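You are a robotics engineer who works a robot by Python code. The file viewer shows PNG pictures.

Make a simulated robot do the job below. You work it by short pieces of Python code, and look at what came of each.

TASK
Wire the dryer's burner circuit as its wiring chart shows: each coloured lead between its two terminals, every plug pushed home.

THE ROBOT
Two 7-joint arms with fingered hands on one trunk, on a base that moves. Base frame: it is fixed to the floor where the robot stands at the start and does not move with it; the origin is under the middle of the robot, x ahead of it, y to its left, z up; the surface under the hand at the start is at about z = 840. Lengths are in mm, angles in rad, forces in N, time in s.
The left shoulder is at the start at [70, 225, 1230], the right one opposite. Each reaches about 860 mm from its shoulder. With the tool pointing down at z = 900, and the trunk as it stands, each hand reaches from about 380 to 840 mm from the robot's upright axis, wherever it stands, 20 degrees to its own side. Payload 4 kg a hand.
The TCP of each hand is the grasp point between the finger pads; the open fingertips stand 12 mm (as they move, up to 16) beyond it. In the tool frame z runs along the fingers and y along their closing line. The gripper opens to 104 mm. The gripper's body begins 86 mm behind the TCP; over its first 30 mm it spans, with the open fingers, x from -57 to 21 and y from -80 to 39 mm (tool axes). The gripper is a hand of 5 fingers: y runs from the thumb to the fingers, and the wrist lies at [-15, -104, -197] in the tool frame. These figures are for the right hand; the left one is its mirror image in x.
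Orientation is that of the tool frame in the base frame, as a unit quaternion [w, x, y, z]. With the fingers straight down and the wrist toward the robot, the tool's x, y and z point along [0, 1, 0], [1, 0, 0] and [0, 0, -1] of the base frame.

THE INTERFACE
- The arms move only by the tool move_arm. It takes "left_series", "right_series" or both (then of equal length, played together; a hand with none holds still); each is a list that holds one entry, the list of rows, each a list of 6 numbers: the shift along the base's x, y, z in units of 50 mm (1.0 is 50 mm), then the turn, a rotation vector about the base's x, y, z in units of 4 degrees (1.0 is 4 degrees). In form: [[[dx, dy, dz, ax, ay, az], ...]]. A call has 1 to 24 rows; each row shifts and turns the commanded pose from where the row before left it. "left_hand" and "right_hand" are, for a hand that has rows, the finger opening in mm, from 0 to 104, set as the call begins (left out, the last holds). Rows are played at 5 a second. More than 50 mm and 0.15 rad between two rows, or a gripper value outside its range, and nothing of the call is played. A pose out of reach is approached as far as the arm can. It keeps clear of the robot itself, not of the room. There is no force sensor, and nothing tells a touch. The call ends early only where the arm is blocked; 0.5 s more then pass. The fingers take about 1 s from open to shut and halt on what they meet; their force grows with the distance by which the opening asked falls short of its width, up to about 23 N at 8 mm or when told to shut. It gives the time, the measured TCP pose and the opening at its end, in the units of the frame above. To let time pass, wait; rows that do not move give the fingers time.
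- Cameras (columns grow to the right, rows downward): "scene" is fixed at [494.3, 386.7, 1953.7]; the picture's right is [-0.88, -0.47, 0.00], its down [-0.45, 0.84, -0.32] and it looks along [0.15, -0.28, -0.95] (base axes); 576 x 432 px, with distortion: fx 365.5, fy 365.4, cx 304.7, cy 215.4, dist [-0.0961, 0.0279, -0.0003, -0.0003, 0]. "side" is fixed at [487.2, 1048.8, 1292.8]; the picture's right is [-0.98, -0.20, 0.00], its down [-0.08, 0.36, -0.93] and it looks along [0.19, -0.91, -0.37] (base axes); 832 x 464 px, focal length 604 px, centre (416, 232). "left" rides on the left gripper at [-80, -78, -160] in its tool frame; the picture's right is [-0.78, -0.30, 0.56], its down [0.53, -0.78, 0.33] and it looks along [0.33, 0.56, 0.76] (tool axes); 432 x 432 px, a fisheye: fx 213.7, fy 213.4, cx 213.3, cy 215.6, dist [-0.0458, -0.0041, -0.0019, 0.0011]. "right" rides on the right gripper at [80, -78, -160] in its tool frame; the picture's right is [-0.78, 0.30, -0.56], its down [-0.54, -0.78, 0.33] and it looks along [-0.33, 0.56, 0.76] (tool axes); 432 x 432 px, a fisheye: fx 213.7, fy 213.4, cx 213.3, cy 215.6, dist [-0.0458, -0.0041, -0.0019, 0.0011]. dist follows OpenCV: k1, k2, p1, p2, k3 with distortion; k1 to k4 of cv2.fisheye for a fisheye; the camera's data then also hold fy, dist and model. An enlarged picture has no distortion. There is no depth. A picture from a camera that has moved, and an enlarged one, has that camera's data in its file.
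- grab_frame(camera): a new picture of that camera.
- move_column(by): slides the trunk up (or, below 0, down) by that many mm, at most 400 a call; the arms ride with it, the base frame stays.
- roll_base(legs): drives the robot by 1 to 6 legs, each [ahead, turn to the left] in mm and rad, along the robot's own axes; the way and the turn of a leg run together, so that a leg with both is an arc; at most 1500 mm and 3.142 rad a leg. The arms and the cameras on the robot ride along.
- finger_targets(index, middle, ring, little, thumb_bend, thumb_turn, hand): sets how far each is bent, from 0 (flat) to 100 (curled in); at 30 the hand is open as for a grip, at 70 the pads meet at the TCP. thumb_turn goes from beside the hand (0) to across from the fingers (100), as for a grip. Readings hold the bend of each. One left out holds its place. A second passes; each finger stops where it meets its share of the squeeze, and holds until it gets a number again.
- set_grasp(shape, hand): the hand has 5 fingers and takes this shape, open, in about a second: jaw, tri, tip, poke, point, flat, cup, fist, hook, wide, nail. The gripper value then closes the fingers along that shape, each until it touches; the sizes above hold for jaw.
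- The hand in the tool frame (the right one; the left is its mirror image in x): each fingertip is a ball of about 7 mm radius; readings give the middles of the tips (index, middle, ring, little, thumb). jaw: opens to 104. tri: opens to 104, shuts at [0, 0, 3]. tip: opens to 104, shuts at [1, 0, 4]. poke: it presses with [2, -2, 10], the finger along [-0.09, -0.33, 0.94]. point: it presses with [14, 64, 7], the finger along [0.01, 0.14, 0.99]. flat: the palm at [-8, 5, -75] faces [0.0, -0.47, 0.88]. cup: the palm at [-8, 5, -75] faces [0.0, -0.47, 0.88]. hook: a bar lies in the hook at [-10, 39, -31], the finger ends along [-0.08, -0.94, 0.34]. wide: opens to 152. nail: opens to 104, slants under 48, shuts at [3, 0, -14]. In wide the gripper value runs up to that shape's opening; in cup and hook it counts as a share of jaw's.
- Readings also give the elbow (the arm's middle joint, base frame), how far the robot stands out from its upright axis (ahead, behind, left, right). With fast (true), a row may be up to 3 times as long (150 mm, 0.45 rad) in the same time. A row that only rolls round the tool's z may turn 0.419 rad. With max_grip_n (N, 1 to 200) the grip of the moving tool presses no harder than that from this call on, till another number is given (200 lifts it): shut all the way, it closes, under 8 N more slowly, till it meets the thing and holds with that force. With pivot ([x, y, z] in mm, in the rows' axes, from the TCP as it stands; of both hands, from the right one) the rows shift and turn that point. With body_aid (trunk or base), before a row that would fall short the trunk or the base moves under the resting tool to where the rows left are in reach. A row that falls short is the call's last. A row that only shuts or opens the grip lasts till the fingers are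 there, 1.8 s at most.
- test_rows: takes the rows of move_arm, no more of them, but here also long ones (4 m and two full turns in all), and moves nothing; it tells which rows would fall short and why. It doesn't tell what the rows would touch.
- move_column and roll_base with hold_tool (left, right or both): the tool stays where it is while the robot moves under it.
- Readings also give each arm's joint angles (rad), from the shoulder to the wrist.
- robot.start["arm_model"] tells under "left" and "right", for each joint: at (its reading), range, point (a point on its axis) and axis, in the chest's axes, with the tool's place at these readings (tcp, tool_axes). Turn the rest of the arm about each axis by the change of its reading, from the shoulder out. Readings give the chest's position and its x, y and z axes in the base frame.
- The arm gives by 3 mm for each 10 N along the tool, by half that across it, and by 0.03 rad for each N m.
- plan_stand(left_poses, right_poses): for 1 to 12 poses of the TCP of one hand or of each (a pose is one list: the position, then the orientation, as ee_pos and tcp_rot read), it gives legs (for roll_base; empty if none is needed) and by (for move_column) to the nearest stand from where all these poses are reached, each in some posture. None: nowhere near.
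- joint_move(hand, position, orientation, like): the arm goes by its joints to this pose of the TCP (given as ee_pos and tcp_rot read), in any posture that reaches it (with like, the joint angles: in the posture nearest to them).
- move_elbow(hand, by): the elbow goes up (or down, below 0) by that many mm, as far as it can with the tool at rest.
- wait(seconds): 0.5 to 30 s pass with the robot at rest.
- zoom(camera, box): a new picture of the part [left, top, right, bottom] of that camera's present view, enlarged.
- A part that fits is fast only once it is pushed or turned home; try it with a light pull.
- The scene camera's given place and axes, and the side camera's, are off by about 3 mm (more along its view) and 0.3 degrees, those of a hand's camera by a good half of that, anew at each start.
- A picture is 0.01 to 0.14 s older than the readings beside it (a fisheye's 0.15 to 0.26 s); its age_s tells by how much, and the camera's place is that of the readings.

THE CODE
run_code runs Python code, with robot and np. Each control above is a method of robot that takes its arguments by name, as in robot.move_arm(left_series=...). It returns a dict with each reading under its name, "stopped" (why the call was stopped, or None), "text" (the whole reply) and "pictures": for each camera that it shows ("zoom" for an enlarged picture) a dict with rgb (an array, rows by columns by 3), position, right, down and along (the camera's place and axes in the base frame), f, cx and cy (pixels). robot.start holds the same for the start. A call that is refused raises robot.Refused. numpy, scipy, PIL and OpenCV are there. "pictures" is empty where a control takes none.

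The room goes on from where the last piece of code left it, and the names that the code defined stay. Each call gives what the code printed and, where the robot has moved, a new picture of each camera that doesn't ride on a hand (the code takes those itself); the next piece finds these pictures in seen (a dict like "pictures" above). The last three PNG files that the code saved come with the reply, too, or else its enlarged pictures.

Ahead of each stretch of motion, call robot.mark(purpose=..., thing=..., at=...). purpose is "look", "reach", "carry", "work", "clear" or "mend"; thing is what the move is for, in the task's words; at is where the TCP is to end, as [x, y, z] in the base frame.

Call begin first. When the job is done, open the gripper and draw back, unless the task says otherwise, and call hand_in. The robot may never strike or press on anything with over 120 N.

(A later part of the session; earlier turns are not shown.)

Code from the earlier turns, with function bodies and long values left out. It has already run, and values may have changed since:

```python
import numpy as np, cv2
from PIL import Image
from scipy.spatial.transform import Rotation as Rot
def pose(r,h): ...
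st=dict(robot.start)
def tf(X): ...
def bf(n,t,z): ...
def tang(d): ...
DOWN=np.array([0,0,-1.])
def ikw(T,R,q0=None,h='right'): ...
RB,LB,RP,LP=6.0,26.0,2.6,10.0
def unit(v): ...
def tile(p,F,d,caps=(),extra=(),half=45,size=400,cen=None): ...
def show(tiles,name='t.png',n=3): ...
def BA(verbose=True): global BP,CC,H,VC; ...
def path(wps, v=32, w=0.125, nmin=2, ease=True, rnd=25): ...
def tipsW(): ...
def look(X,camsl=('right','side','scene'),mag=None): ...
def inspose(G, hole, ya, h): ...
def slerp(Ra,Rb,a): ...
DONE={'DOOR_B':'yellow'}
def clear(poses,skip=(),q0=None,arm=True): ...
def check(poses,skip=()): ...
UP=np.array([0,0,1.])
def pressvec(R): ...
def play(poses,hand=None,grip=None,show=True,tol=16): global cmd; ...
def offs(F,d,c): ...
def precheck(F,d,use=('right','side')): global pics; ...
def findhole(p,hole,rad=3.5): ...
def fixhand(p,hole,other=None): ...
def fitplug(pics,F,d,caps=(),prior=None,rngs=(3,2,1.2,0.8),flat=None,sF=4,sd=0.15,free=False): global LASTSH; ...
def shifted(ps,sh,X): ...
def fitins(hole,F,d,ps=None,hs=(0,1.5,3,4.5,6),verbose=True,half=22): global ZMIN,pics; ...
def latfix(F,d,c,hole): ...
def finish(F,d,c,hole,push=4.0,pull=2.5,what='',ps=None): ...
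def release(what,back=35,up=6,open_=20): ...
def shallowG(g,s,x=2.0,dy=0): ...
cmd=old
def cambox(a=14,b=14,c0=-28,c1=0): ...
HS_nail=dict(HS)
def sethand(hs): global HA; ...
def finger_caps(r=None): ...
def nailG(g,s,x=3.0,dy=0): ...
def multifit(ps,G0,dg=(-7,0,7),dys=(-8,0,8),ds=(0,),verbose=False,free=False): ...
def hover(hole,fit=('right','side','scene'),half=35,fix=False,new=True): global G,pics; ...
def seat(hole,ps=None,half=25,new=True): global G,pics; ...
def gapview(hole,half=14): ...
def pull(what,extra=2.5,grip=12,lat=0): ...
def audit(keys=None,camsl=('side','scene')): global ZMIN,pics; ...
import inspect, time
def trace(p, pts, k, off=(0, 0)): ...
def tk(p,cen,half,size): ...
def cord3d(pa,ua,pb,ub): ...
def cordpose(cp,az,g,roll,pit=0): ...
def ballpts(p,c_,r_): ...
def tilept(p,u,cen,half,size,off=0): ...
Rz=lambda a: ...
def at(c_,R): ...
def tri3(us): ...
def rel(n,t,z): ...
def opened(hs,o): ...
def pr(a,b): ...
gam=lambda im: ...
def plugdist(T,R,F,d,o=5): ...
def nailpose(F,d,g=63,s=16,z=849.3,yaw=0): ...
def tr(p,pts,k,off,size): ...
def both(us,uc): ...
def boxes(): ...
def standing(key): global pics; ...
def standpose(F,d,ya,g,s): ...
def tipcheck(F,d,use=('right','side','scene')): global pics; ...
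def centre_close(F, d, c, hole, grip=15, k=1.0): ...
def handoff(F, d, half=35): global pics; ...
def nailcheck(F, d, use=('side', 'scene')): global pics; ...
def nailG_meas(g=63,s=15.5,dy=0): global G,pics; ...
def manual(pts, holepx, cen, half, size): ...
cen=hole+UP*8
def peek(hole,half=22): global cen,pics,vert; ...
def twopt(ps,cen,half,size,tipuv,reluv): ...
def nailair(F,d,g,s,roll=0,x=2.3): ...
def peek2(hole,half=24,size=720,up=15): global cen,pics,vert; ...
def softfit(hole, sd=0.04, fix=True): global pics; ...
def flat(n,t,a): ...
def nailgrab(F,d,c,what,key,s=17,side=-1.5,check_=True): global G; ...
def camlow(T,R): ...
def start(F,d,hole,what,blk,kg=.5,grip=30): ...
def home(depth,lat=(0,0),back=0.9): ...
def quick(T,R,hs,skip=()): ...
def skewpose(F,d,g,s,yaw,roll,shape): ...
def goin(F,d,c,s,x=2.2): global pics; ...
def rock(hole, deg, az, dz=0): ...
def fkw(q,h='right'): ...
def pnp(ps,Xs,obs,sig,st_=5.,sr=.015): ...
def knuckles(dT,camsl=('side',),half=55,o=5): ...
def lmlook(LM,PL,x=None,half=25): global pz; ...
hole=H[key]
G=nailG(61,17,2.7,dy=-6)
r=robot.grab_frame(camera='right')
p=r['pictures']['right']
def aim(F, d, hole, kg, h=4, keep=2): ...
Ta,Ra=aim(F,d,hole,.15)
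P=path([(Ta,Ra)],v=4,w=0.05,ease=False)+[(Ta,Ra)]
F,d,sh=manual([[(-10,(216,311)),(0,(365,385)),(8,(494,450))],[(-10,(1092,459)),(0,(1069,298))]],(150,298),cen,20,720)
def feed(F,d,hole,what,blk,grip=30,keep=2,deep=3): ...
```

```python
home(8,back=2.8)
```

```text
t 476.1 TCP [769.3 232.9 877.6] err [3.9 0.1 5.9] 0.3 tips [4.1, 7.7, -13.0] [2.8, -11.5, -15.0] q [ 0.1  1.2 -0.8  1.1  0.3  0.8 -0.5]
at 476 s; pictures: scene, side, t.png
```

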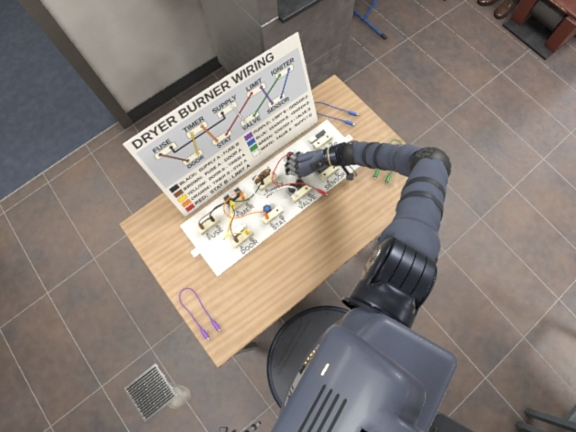

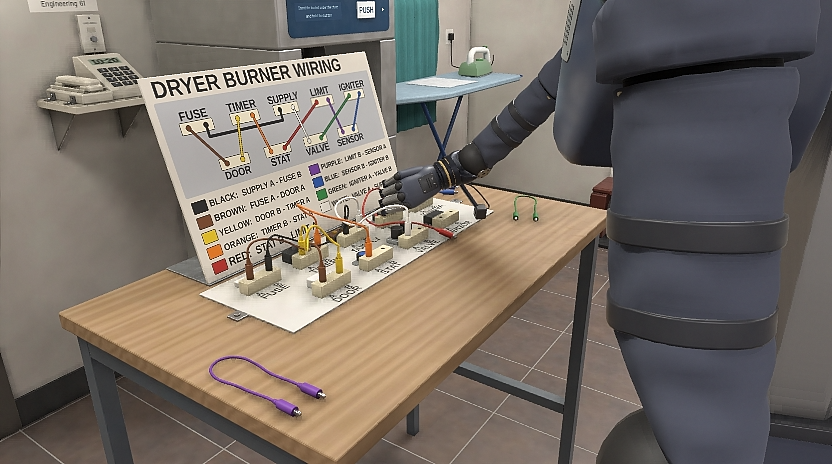

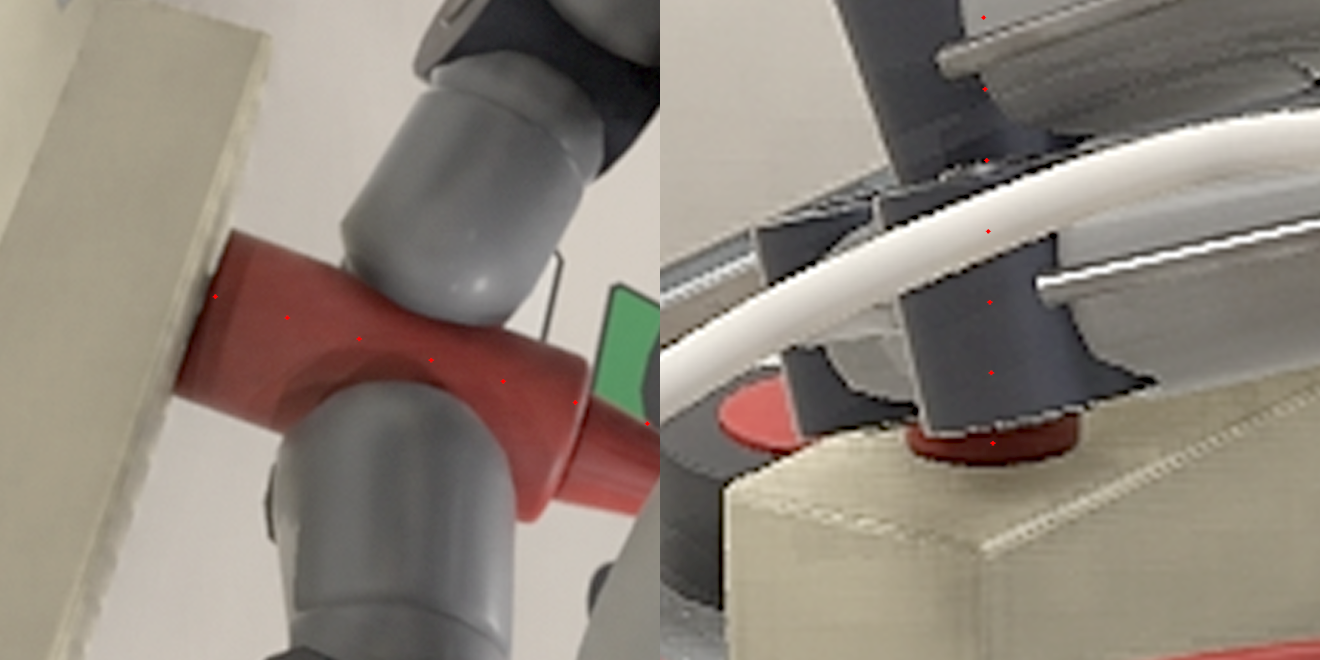

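```python
Tn,Rn=rock(hole,1.5,100,dz=1.6); print(camlow(Tn,Rn))
play([((cmd[0]+Tn)/2,slerp(cmd[1],Rn,.5)),(Tn,Rn),(Tn,Rn),(Tn,Rn)]); time.sleep(.6); peek(hole)
```

```text
(np.float64(9.0), array([596., 131., 850.]), 615)
t 477.0 TCP [769.1 233.2 877.3] err [3.8 0.2 7.3] 0.4 tips [4.1, 7.7, -13.0] [1.9, -11.6, -15.6] q [ 0.1  1.2 -0.8  1.1  0.3  0.8 -0.5]
at 477 s; pictures: scene, side, t.png
```

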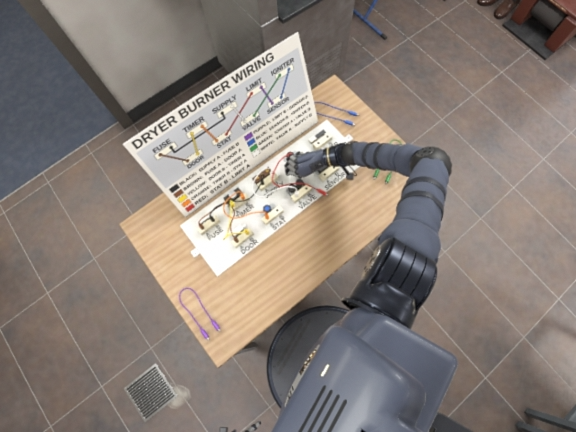

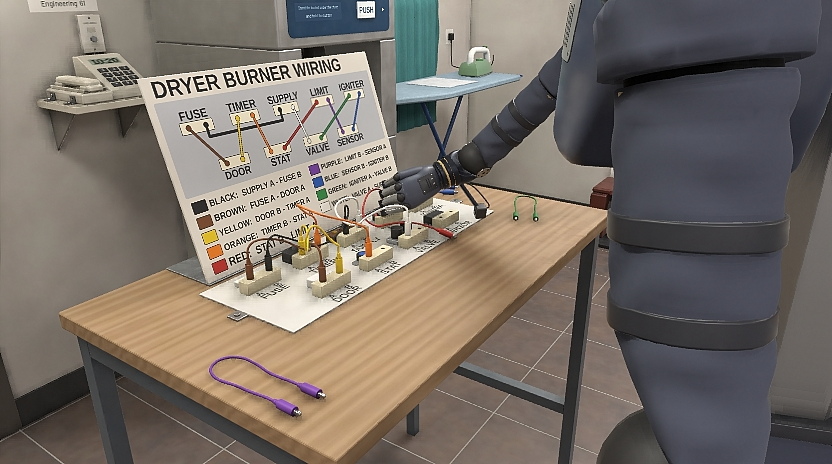

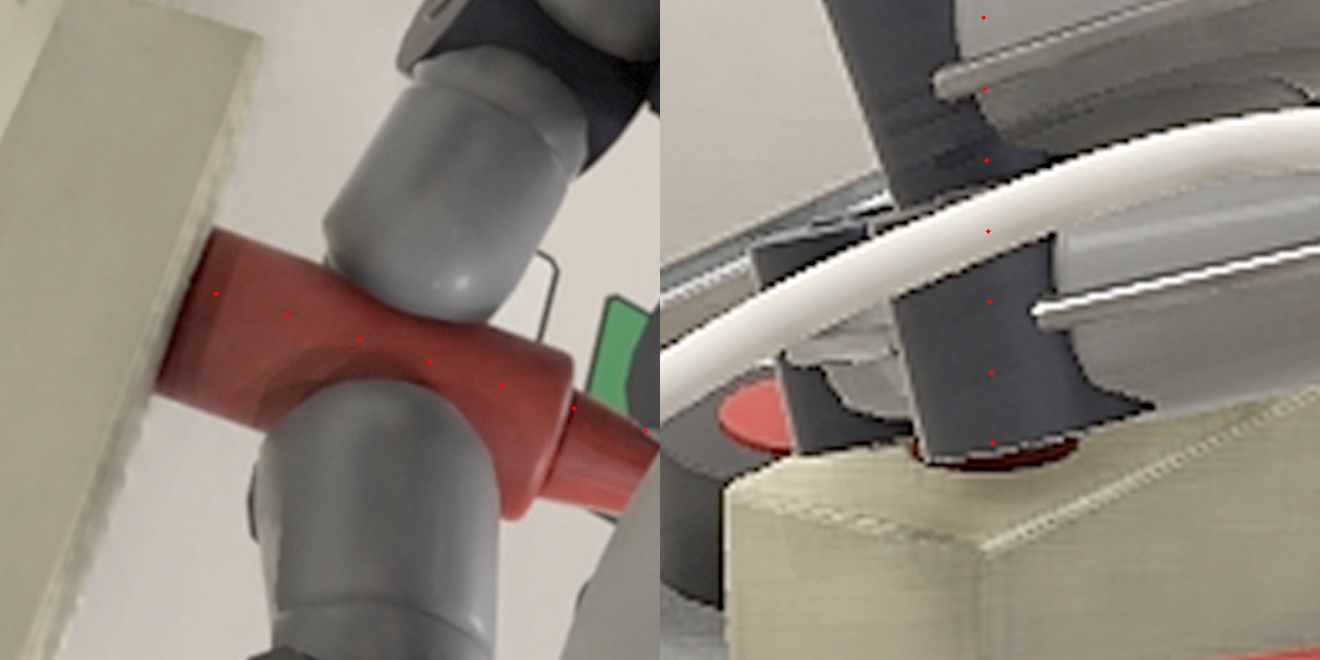

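```python
pull('red plug in LIMIT A',extra=-1.4,grip=14); peek(hole)
pz=look(bf(700,240,890),('side','scene'),mag=3.5)
Image.fromarray(pz[0]['rgb']).save('b.png'); Image.fromarray(pz[1]['rgb']).save('c.png')
```

```text
t 478.3 TCP [767.4 233.5 878.6] err [2.1 0.4 1.9] 0.2 tips [5.3, 8.3, -13.2] [3.4, -11.7, -14.9] q [ 0.1  1.2 -0.8  1.2  0.3  0.8 -0.5]
at 478 s; pictures: scene, side, t.png, b.png, c.png
```

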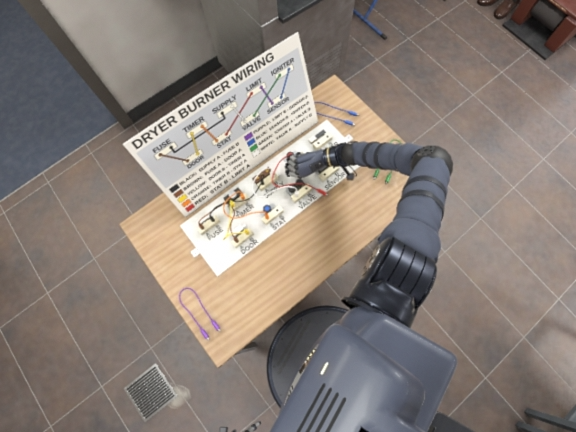

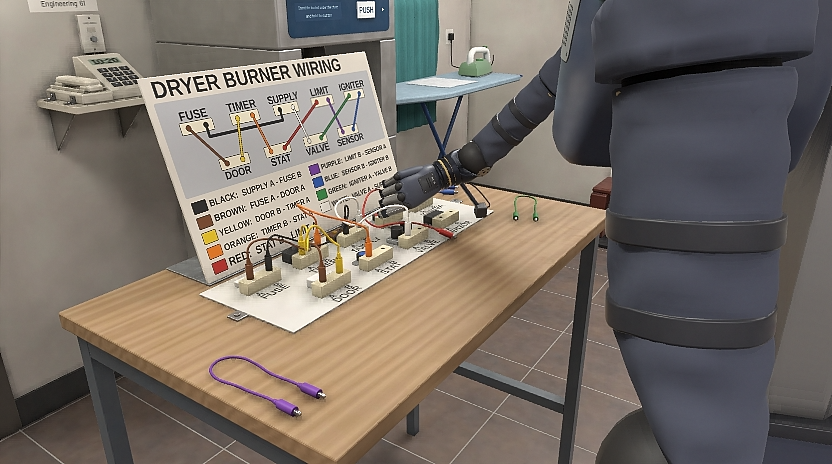

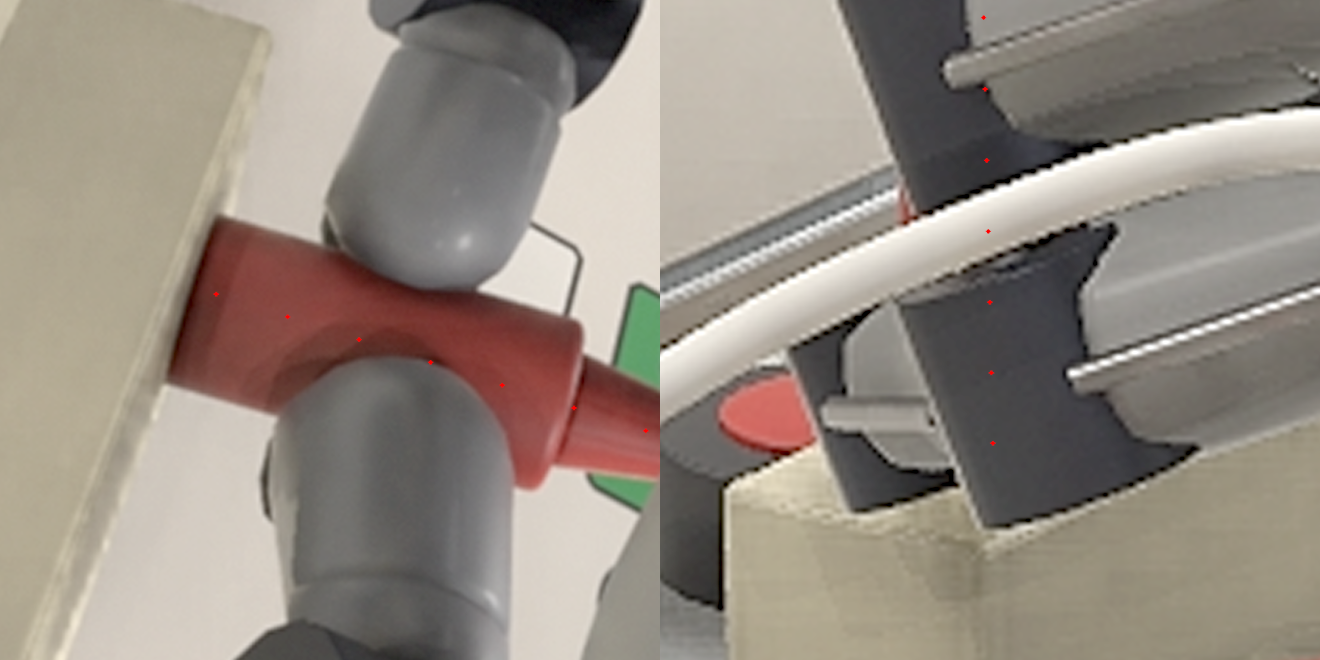

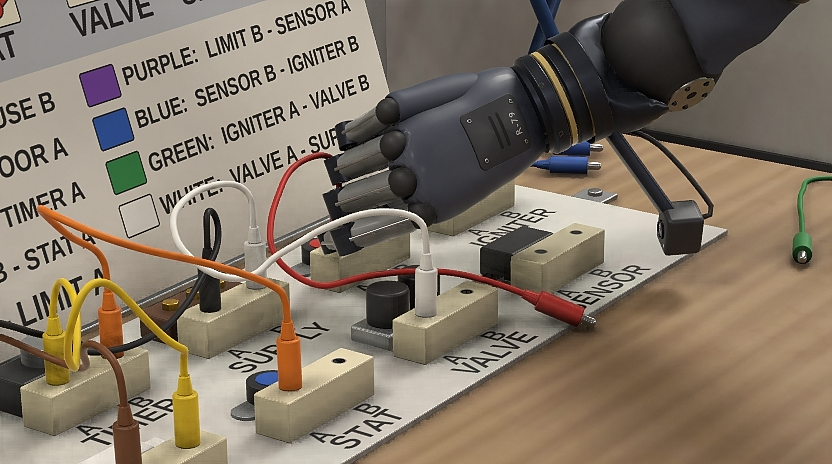

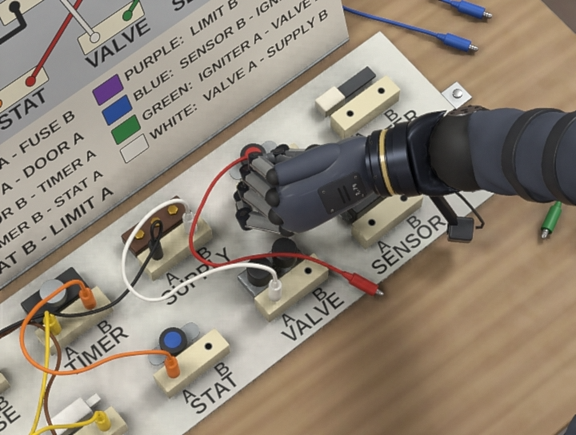

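```python
DONE['LIMIT_A']=1
Tr=release('red plug in LIMIT A',back=34,up=16,open_=19)
P=path([(cmd[0]-cmd[1][:,2]*12+UP*3,cmd[1]),(Tr,cmd[1])],v=14,rnd=8); check(P,skip=['LIMIT','plug LIMIT_A']); play(P); time.sleep(.6)
cen=bf(608,218,858); ps=look(cen,('side','scene')); show([tile(p,None,None,half=40,size=600,cen=cen) for p in ps],'b.png')
audit(['LIMIT_A'])
```

```text
t 479.2 TCP [768.9 232.2 880.2] err [ 2.3 -1.1  1.6] 0.4 tips [5.5, 16.3, -13.3] [3.1, -16.5, -15.1] q [ 0.1  1.2 -0.8  1.2  0.3  0.8 -0.5]
rows 5 ik 0.0 margin 1.13 | plug VALVE_A:19(imcp,0), VALVEc:20(ipip,0), table:22(cam,0), LIMITc:27(ttip,0)
t 480.7 TCP [738.5 228.  912.2] err [1.7 0.6 2.3] 0.3 tips [2.0, 17.4, -12.7] [3.3, -18.2, -15.3] q [-0.1  1.3 -0.7  1.4  0.5  0.7 -0.7]
LIMIT_A front-hole [ 0.15 -0.49 -0.27] tilt(n,t) [-0.7 -0.1] sh [0. 0.] scores [(60, -0.3), (60, -0.3)]
at 481 s; pictures: scene, side, b.png, t.png
```

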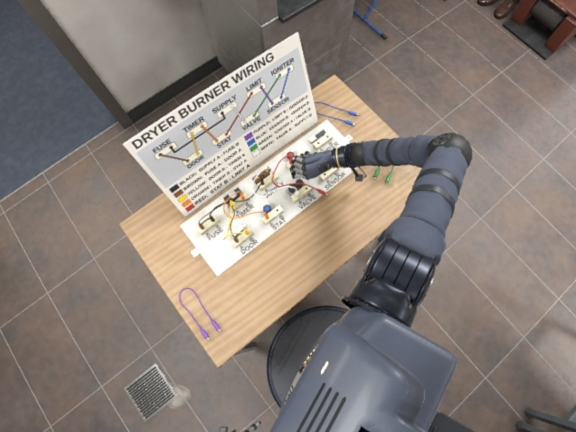

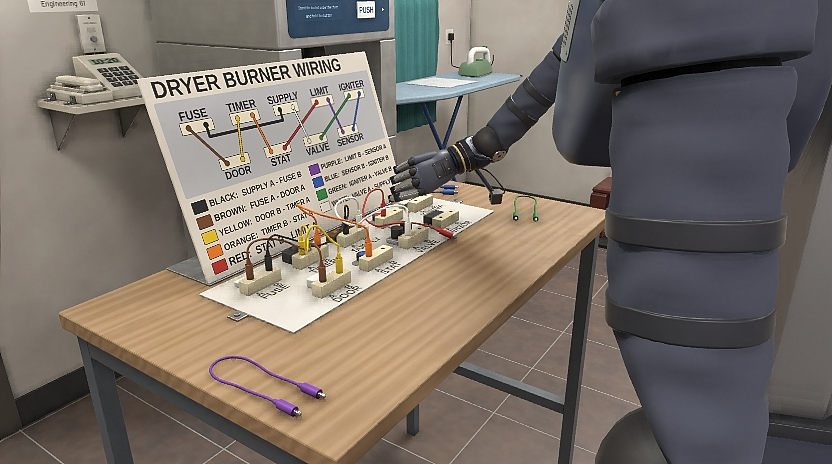

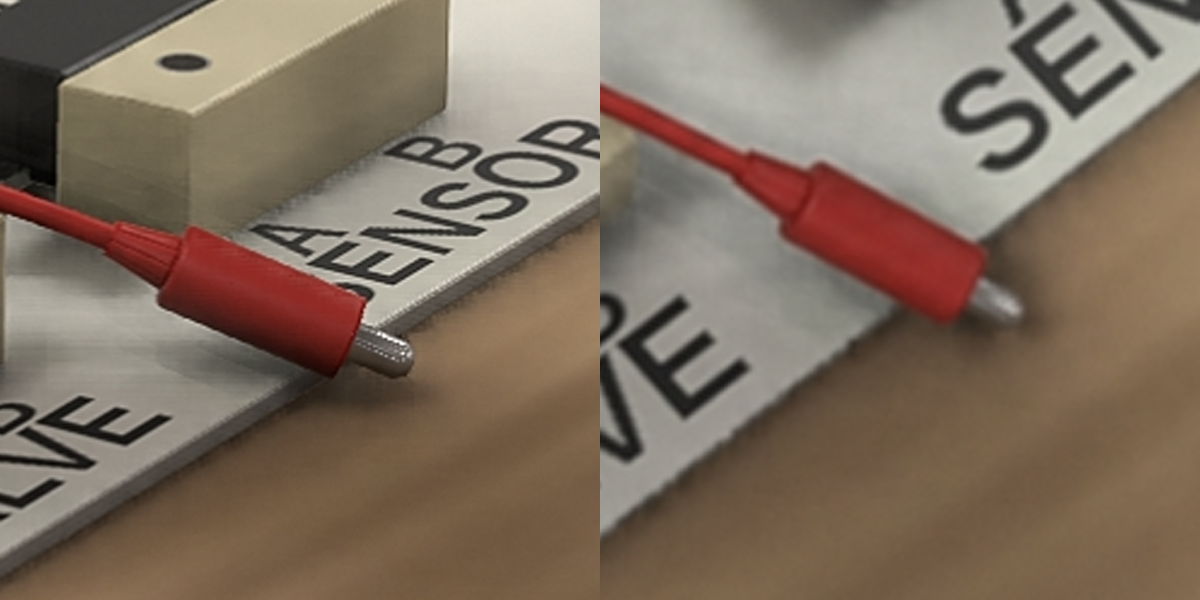

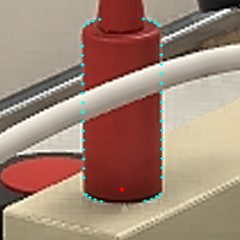

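```python
Fs,ds=twopt(ps,cen,40,600,[(413,360),(1022,315)],[(110,237),(740,165)])
show([tile(p,Fs,ds,half=40,size=500,cen=cen) for p in ps],'b.png')
for g in (58,61,65):
  for yaw in (0,8,16):
    for roll in (-12,0,12):
        T_,R_=skewpose(Fs,ds,g,17,yaw,roll,'nail'); w=quick(T_,R_,opened(HS_nail,5)); print(g,yaw,roll,round(w[0],1),w[1:],'y',round(tang(R_[:,1])),'z',tf(R_[:,2]).round(2),'wrist',tf(T_+R_@[-15,-104,-197]).round())
```

```text
plug [606.6 207.6 849.4] -150.5 -22.7 [63, 61] 0.03
58 0 -12 -7.2 ('SENSOR', 'tip-tmcp') y 124 z [-0.23  0.07 -0.97] wrist [ 734.  128. 1013.]
58 0 0 -1.4 ('SENSOR', 'tip-tmcp') y 119 z [-0.14 -0.08 -0.99] wrist [ 711.  148. 1035.]
58 0 12 -5.5 ('plug VALVE_A', 'lpip-lmcp') y 115 z [-0.06 -0.24 -0.97] wrist [ 689.  173. 1052.]
58 8 -12 -9.5 ('SENSOR', 'tip-tmcp') y 132 z [-0.19  0.01 -0.98] wrist [ 735.  147. 1021.]
58 8 0 -4.7 ('SENSOR', 'tip') y 127 z [-0.1  -0.14 -0.98] wrist [ 714.  168. 1041.]
58 8 12 -5.5 ('VALVE', 'lpip') y 122 z [-0.03 -0.3  -0.95] wrist [ 693.  194. 1054.]
58 16 -12 -5.6 ('SENSOR', 'tip-tmcp') y 139 z [-0.14 -0.04 -0.99] wrist [ 734.  167. 1029.]
58 16 0 -5.4 ('SENSOR', 'tip') y 134 z [-0.05 -0.2  -0.98] wrist [ 714.  189. 1045.]
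58 16 12 -3.0 ('VALVE', 'lpip-ldip') y 130 z [ 0.02 -0.36 -0.93] wrist [ 694.  215. 1055.]
61 0 -12 -6.5 ('SENSOR', 'tip-tmcp') y 124 z [-0.19  0.1  -0.98] wrist [ 726.  122. 1015.]
61 0 0 -0.9 ('SENSOR', 'tip') y 119 z [-0.1  -0.05 -0.99] wrist [ 703.  143. 1038.]
61 0 12 -4.8 ('plug VALVE_A', 'lpip-lmcp') y 115 z [-0.01 -0.22 -0.98] wrist [ 680.  169. 1054.]
61 8 -12 -9.4 ('SENSOR', 'tip-tmcp') y 132 z [-0.15  0.05 -0.99] wrist [ 728.  141. 1023.]
61 8 0 -4.5 ('SENSOR', 'tip') y 127 z [-0.06 -0.11 -0.99] wrist [ 706.  163. 1043.]
61 8 12 -2.6 ('VALVE', 'lpip') y 122 z [ 0.02 -0.27 -0.96] wrist [ 685.  189. 1057.]
61 16 -12 -6.0 ('SENSOR', 'tip-tmcp') y 139 z [-0.1   0.   -0.99] wrist [ 728.  160. 1030.]
61 16 0 -5.5 ('SENSOR', 'tip') y 134 z [-0.01 -0.16 -0.99] wrist [ 707.  183. 1047.]
61 16 12 -1.1 ('SENSOR', 'tip') y 130 z [ 0.06 -0.33 -0.94] wrist [ 686.  210. 1058.]
65 0 -12 -5.7 ('SENSOR', 'tip-tmcp') y 124 z [-0.13  0.14 -0.98] wrist [ 716.  115. 1017.]
65 0 0 -0.6 ('SENSOR', 'tip') y 119 z [-0.03 -0.02 -1.  ] wrist [ 692.  137. 1040.]
65 0 12 -1.8 ('plug VALVE_A', 'lpip-lmcp') y 115 z [ 0.05 -0.19 -0.98] wrist [ 669.  165. 1056.]
65 8 -12 -9.0 ('SENSOR', 'tip-tmcp') y 132 z [-0.1   0.09 -0.99] wrist [ 719.  132. 1025.]
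65 8 0 -4.2 ('SENSOR', 'tip') y 127 z [-0.   -0.07 -1.  ] wrist [ 696.  155. 1045.]
65 8 12 -0.0 ('SENSOR', 'tip') y 122 z [ 0.08 -0.24 -0.97] wrist [ 674.  183. 1059.]
65 16 -12 -6.5 ('SENSOR', 'tip-tmcp') y 139 z [-0.06  0.05 -1.  ] wrist [ 720.  150. 1032.]
65 16 0 -5.6 ('SENSOR', 'tip') y 134 z [ 0.04 -0.11 -0.99] wrist [ 698.  174. 1049.]
65 16 12 -1.0 ('SENSOR', 'tip') y 130 z [ 0.11 -0.28 -0.95] wrist [ 676.  202. 1060.]
at 481 s; pictures: b.png
```

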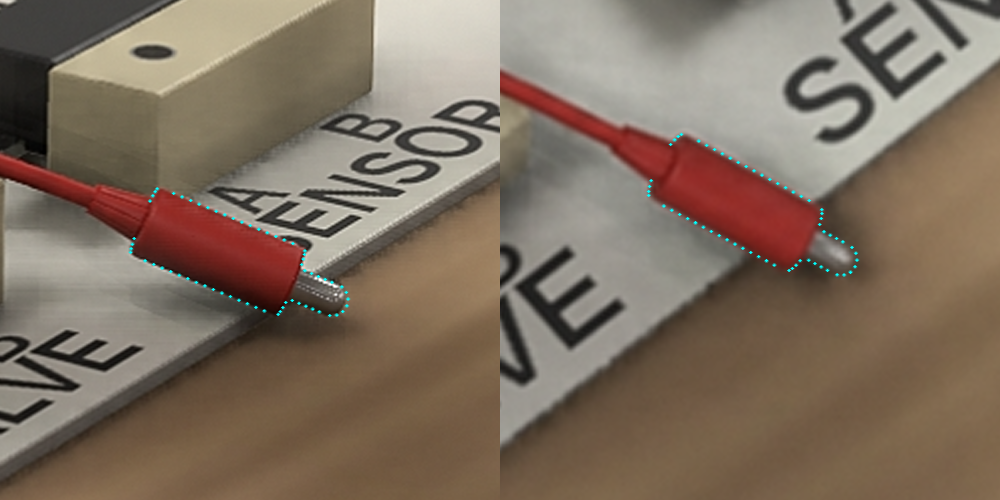

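```python
res=[]
for g in (59,62,65,68):
  for s in (15,16.5):
    for yaw in (-16,-12,-8,-4,0,4):
      for roll in (0,3,6,9,12):
        T_,R_=skewpose(Fs,ds,g,s,yaw,roll,'nail'); w=quick(T_,R_,opened(HS_nail,5)); res.append((round(w[0],1),g,s,yaw,roll,w[1],w[2],round(tang(R_[:,1]))))
res.sort(key=lambda a:-a[0])
for a in res[:14]: print(a)
print([a for a in res if a[1]==62][:5])
```

```text
(np.float64(5.8), 68, 15, -8, 3, 'VALVE', 'rpip-rdip', 111)
(np.float64(5.6), 68, 16.5, -12, 0, 'SENSOR', 'tip-tmcp', 108)
(np.float64(5.4), 68, 15, -8, 6, 'VALVE', 'rpip-rdip', 110)
(np.float64(5.3), 68, 15, -12, 3, 'VALVE', 'rpip-rdip', 107)
(np.float64(5.2), 68, 16.5, -12, 3, 'VALVE', 'rpip-rdip', 107)
(np.float64(5.1), 68, 16.5, -8, 6, 'VALVE', 'rpip-rdip', 110)
(np.float64(5.0), 68, 15, -12, 0, 'floor', 'tip', 108)
(np.float64(4.9), 68, 15, -4, 9, 'floor', 'itip', 112)
(np.float64(4.8), 68, 15, -8, 0, 'SENSOR', 'tip-tmcp', 112)
(np.float64(4.8), 68, 15, -4, 6, 'SENSOR', 'tip', 113)
(np.float64(4.8), 68, 16.5, -8, 3, 'SENSOR', 'tip', 111)
(np.float64(4.7), 68, 15, -8, 9, 'VALVE', 'rpip-rdip', 109)
(np.float64(4.7), 68, 16.5, -16, 0, 'floor', 'tip', 105)
(np.float64(4.6), 68, 15, -16, 3, 'VALVE', 'rpip', 104)
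[(np.float64(2.8), 62, 15, -4, 3, 'VALVE', 'rdip', 115), (np.float64(2.5), 62, 15, -8, 0, 'VALVE', 'rpip-rdip', 112), (np.float64(2.3), 62, 15, -4, 6, 'VALVE', 'rpip-rdip', 113), (np.float64(2.3), 62, 16.5, -12, 0, 'VALVE', 'rpip-rdip', 108), (np.float64(2.3), 62, 16.5, -8, 0, 'SENSOR', 'tip-tmcp', 112)]
at 481 s; pictures: none, as the robot has not moved
```

```python
Tp,Rp=skewpose(Fs,ds,66,16,-9,3,'nail'); print(quick(Tp,Rp,opened(HS_nail,5)))
R0=cmd[1].copy()
wps=[(bf(690,212,925),slerp(R0,Rp,.25)),(bf(620,205,905),slerp(R0,Rp,.9)),(Tp+UP*26,Rp),(Tp+UP*13,Rp)]
P=path(wps,v=26,w=0.13,rnd=18); P+=[P[-1]]; c_=check(P); assert c_>3
robot.mark(purpose='reach',thing='second red plug',at=list(Tp))
play(P,hand=20); time.sleep(.6)
c=nailcheck(Fs,ds); offs(Fs,ds,c)
```

```text
(np.float64(4.443039633067004), 'VALVE', 'rpip-rdip')
rows 13 ik 0.0 margin 0.88 | SENSOR:9(tip,11), VALVE:16(rpip,11), plug VALVE_A:17(lpip,11), VALVEc:22(lpip,11)
t 483.7 TCP [622.6 216.7 857. ] err [2.  0.8 0.8] 0.2 tips [2.0, 17.4, -12.7] [3.3, -18.2, -15.3] q [ 0.1  1.2 -0.7  1.3 -1.1  1.2  1.1]
tip shift [-0.4 -0.   0.7] [-0.8 -0.9] edges 17
outward 14.4 y 0.7 s 23.0
at 484 s; pictures: scene, side, t.png
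```

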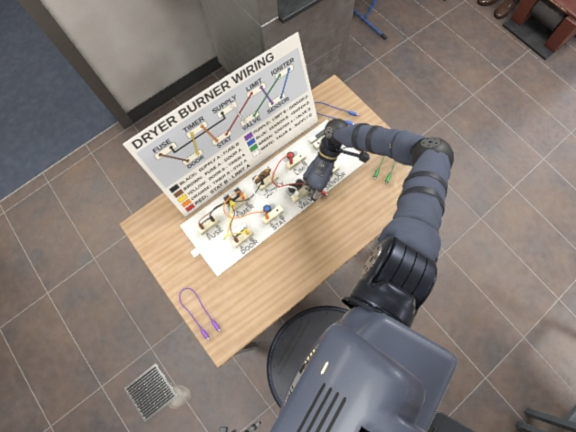

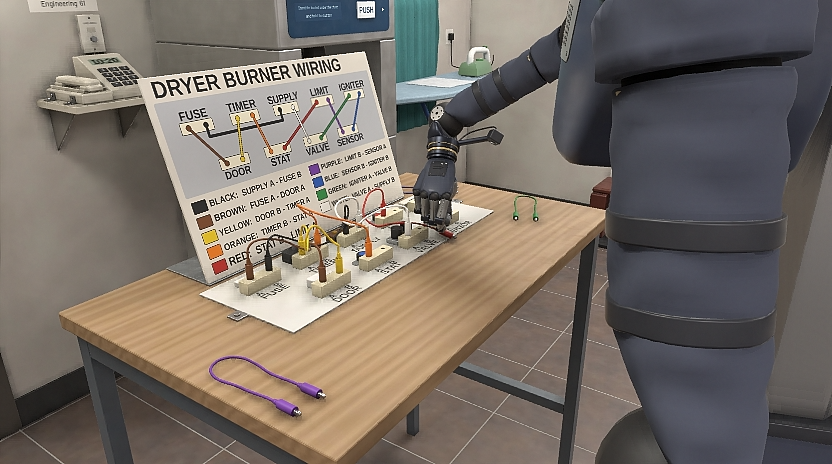

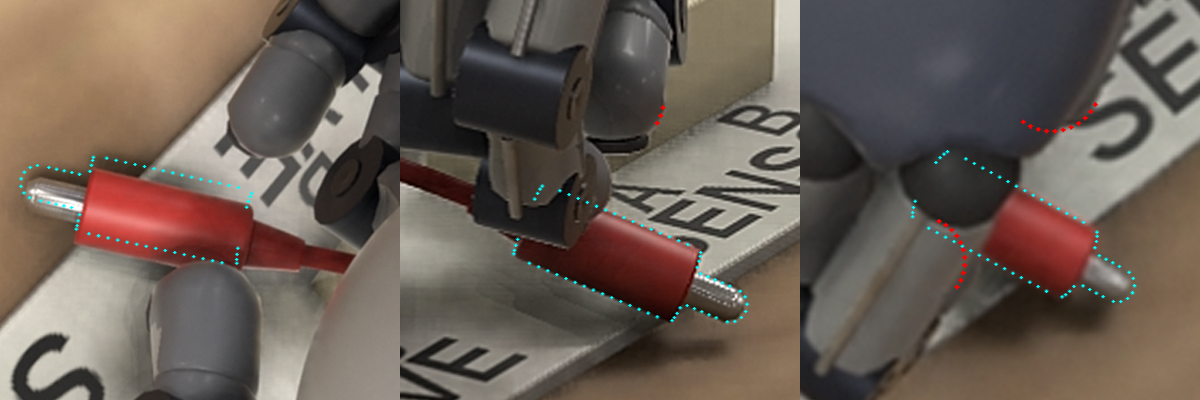

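```python
Fs2,ds2,c=goin(Fs,ds,c,16.3,x=2.2)
```

```text
t 484.5 TCP [622.4 213.5 843.3] err [ 3.  -1.7  1.1] 0.2 tips [2.0, 17.4, -12.7] [3.3, -18.2, -15.3] q [ 0.1  1.2 -0.7  1.2 -1.1  1.2  1.1]
[606.6 207.8 849.3] -151.8 -23.0
gamma 65.8 dy -7.7 s 16.2 outward 1.7 tip dist 35.6
tip shift [-2.   1.7  0.1] [-0.7  0.3] edges 21
outward 2.3 y 0.3 s 15.4
at 485 s; pictures: scene, side, t.png
```

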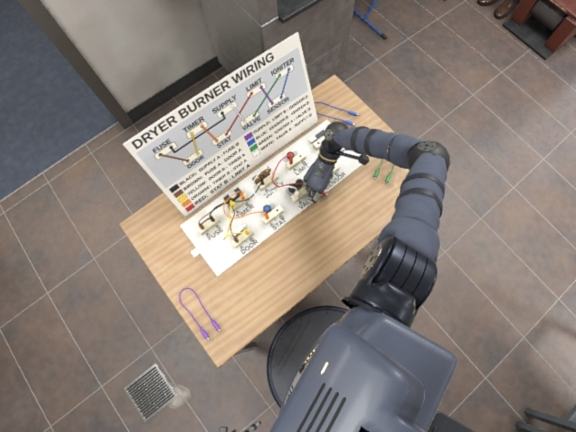

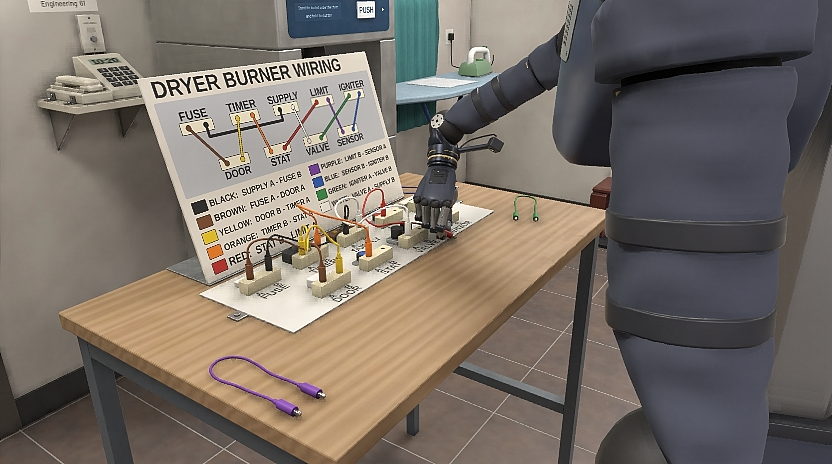

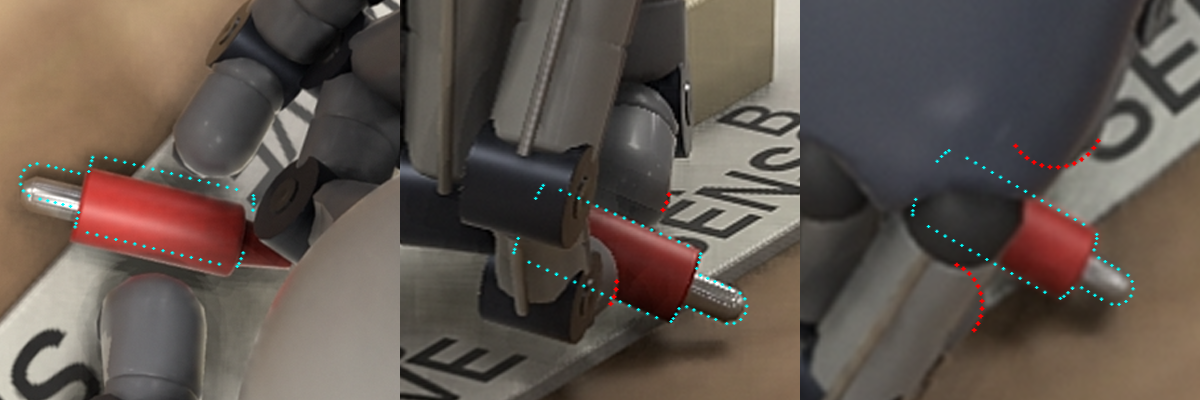

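```python
key='STAT_B'; hole=H[key]; Tg,Rp=cmd[0].copy(),cmd[1].copy()
play([(Tg,Rp)]*5,hand=0,grip=6)
robot.mark(purpose='carry',thing='second red plug to STAT B',at=list(hole+UP*25))
play([(Tg+UP*z,Rp) for z in(5,13,22,28)]+[(Tg+UP*28,Rp)],hand=0,grip=16); time.sleep(.6)
F,d=nailG_meas(66,16,-7)
for ya in (95,100,106,112):
    T2,R2=inspose(G,hole,ya,-10.5); print(ya,camlow(T2,R2)); clear([(T2,R2)],skip=['STAT'],q0=np.array([-.3,.8,0,1.2,0,.4,-.7]))
```

```text
t 486.3 TCP [622.5 213.7 843.8] err [ 3.1 -1.6  1.6] 0.3 tips [2.3, 9.0, -13.2] [3.0, -12.7, -15.5] q [ 0.1  1.2 -0.7  1.2 -1.1  1.2  1.1]
t 487.5 TCP [621.3 214.3 870.5] err [ 1.9 -0.9  0.3] 0.3 tips [4.0, 8.3, -14.3] [3.2, -11.8, -15.7] q [ 0.1  1.3 -0.6  1.3 -1.   1.2  1.1]
score 64 gamma 72.4 dy -1.7 s 15.2 outward 3.2 tip dist 20.1
(array([17.06, -2.99, -7.34]), array([ 0.95, -0.03,  0.3 ])) [1.65 0.95]
95 (np.float64(-11.3), array([474., 267., 830.]), 511)
rows 1 ik 0.0 margin 0.64 | table:-9(cam,0), plug STAT_A:-3(idip,0), STATc:20(ttip,0), VALVE:26(tip,0)
100 (np.float64(-11.3), array([484., 252., 830.]), 521)
rows 1 ik 0.0 margin 0.67 | table:-9(cam,0), plug STAT_A:-0(idip,0), STATc:20(ttip,0), VALVE:25(tmcp,0)
106 (np.float64(-11.3), array([496., 234., 830.]), 533)
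rows 1 ik 0.0 margin 0.72 | table:-9(cam,0), plug STAT_A:3(idip,0), STATc:19(ttip,0), VALVE:22(tmcp,0)
112 (np.float64(-11.3), array([511., 218., 830.]), 547)
rows 1 ik 0.0 margin 0.79 | table:-9(cam,0), plug STAT_A:6(idip,0), VALVE:18(tmcp,0), plug VALVE_A:19(tmcp,0)
at 488 s; pictures: scene, side, t.png
```

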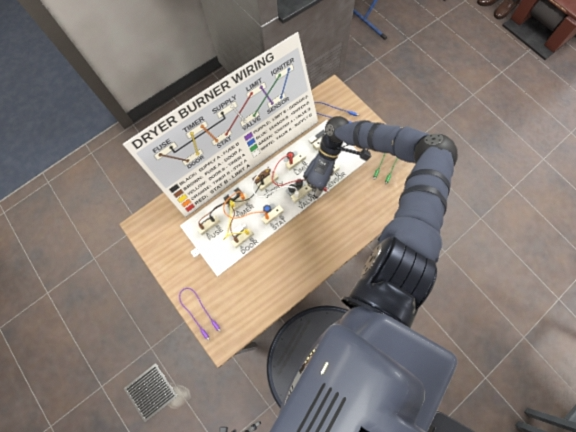

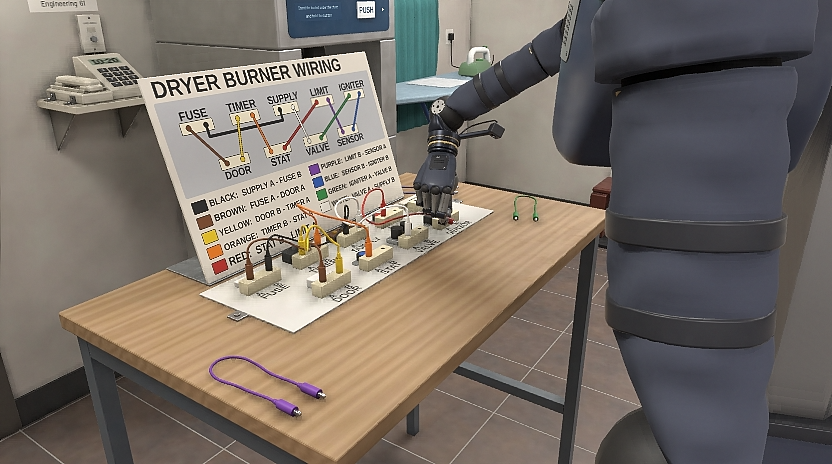

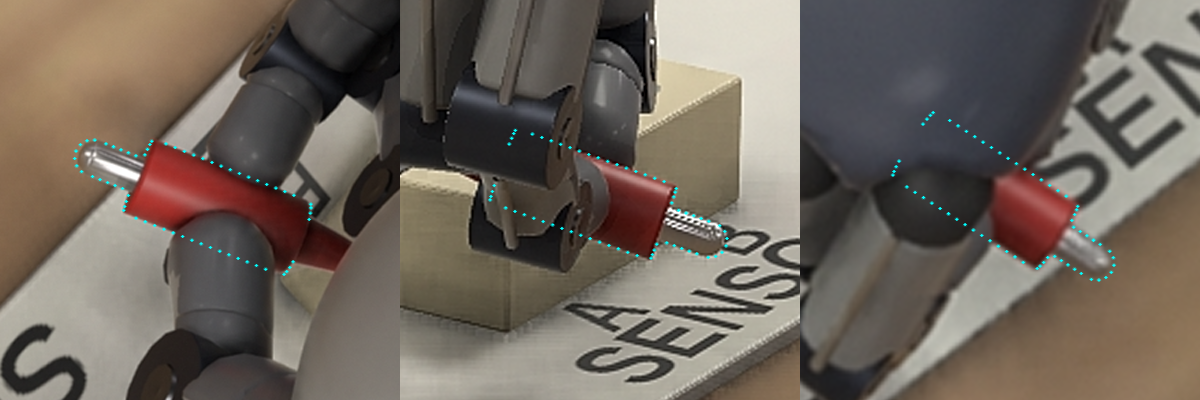

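```python
def hoverpose(G,hole,ya,h,g=63,dy=None):
    dy=np.degrees(np.arcsin(G[1][1]))-1.5 if dy is None else dy
    R=inspose(nailG(g,16,3,dy=dy),hole,ya,0)[1]; return hole+UP*h-R@(G[0]+LP*G[1]),R
Th,Rh=hoverpose(G,hole,110,8,63); T0,R0=cmd[0].copy(),cmd[1].copy()
Tend=inspose(nailG(63,15.2,3,dy=-3.2),hole,110,-10.5)[0]; print(camlow(Tend,Rh)); clear([(Tend,Rh)],skip=['STAT'],q0=np.array([-.3,.8,0,1.2,0,.4,-.7]))
wps=[(bf(624,222,915),slerp(R0,Rh,.15)),(bf(640,270,968),slerp(R0,Rh,.65)),(bf(658,345,962),Rh),(Th+UP*24-Rh[:,2]*6,Rh),(Th,Rh)]
P=path(wps,v=24,w=0.12); P+=[P[-1]]; check(P,skip=['STAT'])
q=np.array(st['right_joint angles'])
for T_,R_ in P:
    q,e,mg,el=ikw(T_,R_,q); print(tf(T_).round(),q.round(1),round(mg,2),camlow(T_,R_)[0],tf(T_+R_@(G[0]+LP*G[1])).round())
```

```text
(np.float64(17.4), array([517., 242., 858.]), 538)
rows 1 ik 0.0 margin 0.82 | plug STAT_A:6(idip,0), table:18(cam,0), plug VALVE_A:18(tmcp,0), STATc:19(ttip,0)
rows 16 ik 0.0 margin 0.65 | plug STAT_A:1(idip,14), plug VALVE_A:20(tmcp,14), SENSOR:29(tip,0), STATc:33(ttip,14)
[621. 217. 883.] [ 0.1  1.4 -0.7  1.4 -0.9  1.1  1.1] 0.89 185.5 [597. 205. 886.]
[623. 221. 904.] [ 0.1  1.5 -0.7  1.5 -0.8  1.   1. ] 1.0 198.5 [599. 209. 905.]
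[626. 228. 920.] [ 0.1  1.6 -0.8  1.6 -0.7  0.9  0.9] 0.95 203.8 [602. 216. 919.]
[629. 237. 932.] [ 0.1  1.6 -0.8  1.6 -0.5  0.8  0.7] 0.88 201.5 [605. 225. 927.]
[632. 247. 943.] [ 0.1  1.7 -0.9  1.7 -0.3  0.7  0.5] 0.81 196.7 [609. 235. 935.]
[636. 257. 953.] [ 0.1  1.7 -1.   1.8 -0.1  0.6  0.2] 0.76 190.8 [613. 246. 943.]
[639. 268. 963.] [ 0.2  1.7 -1.1  1.8  0.1  0.6 -0.1] 0.71 181.0 [618. 257. 949.]
[643. 285. 966.] [ 0.2  1.7 -1.2  1.8  0.3  0.6 -0.3] 0.68 164.2 [624. 275. 951.]
[649. 306. 965.] [ 0.2  1.7 -1.2  1.9  0.5  0.5 -0.6] 0.66 141.9 [631. 297. 947.]
[654. 327. 963.] [ 0.2  1.6 -1.2  1.9  0.7  0.6 -0.9] 0.65 119.0 [638. 319. 943.]
[658. 346. 956.] [ 0.2  1.5 -1.2  1.8  0.8  0.6 -1. ] 0.67 97.8 [644. 338. 934.]
[662. 360. 940.] [ 0.1  1.5 -1.1  1.8  0.8  0.6 -1. ] 0.7 78.7 [648. 353. 918.]
[666. 369. 921.] [ 0.1  1.4 -1.1  1.8  0.7  0.5 -1. ] 0.76 59.2 [652. 362. 899.]
[669. 373. 905.] [ 0.1  1.3 -1.1  1.7  0.7  0.5 -1. ] 0.81 43.5 [655. 366. 883.]
[671. 374. 897.] [ 0.1  1.3 -1.1  1.7  0.7  0.5 -1. ] 0.84 35.7 [656. 366. 875.]
[671. 374. 897.] [ 0.1  1.3 -1.1  1.7  0.7  0.5 -1. ] 0.84 35.7 [656. 366. 875.]
at 488 s; pictures: scene, side
```

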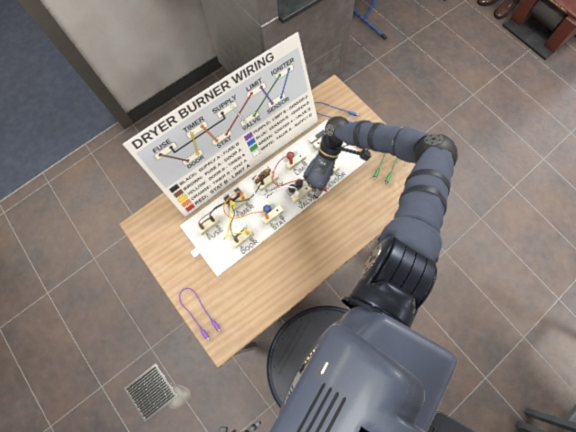

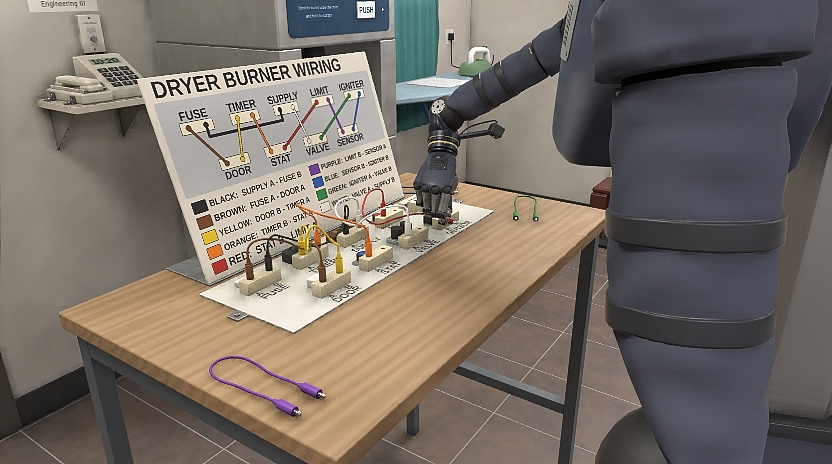

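```python
Th,Rh=hoverpose(G,hole,116,7,63.5)
Tend=inspose(nailG(63.5,15.2,3,dy=-3.2),hole,116,-10.5)[0]; print(camlow(Tend,Rh)); clear([(Tend,Rh)],skip=['STAT'],q0=np.array([-.3,.8,0,1.2,0,.4,-.7]))
wps=[(bf(624,222,915),slerp(R0,Rh,.15)),(bf(638,270,966),slerp(R0,Rh,.65)),(bf(654,345,958),Rh),(Th+UP*22-Rh[:,2]*8,Rh),(Th,Rh)]
P=path(wps,v=24,w=0.12); P+=[P[-1]]; c_=check(P,skip=['STAT']); assert c_>3
play(P); time.sleep(.6); peek2(hole,half=22,up=12)
pz=look(bf(690,320,900),('side','scene'),mag=3.5)
Image.fromarray(pz[0]['rgb']).save('b.png'); Image.fromarray(pz[1]['rgb']).save('c.png')
```

```text
(np.float64(15.9), array([530., 228., 857.]), 554)
rows 1 ik 0.0 margin 0.91 | plug STAT_A:10(idip,0), plug VALVE_A:14(tmcp,0), table:16(cam,0), STATc:18(ttip,0)
rows 16 ik 0.0 margin 0.71 | plug STAT_A:4(idip,14), plug VALVE_A:17(tmcp,14), SENSOR:28(tip,0), STATc:32(ttip,14)
t 490.9 TCP [671.4 374.6 898.6] err [ 1.7 -0.3  2.2] 0.3 tips [4.0, 8.3, -14.3] [3.2, -11.8, -15.7] q [ 0.1  1.3 -1.1  1.6  0.4  0.6 -0.8]
at 491 s; pictures: scene, side, u.png, b.png, c.png
```

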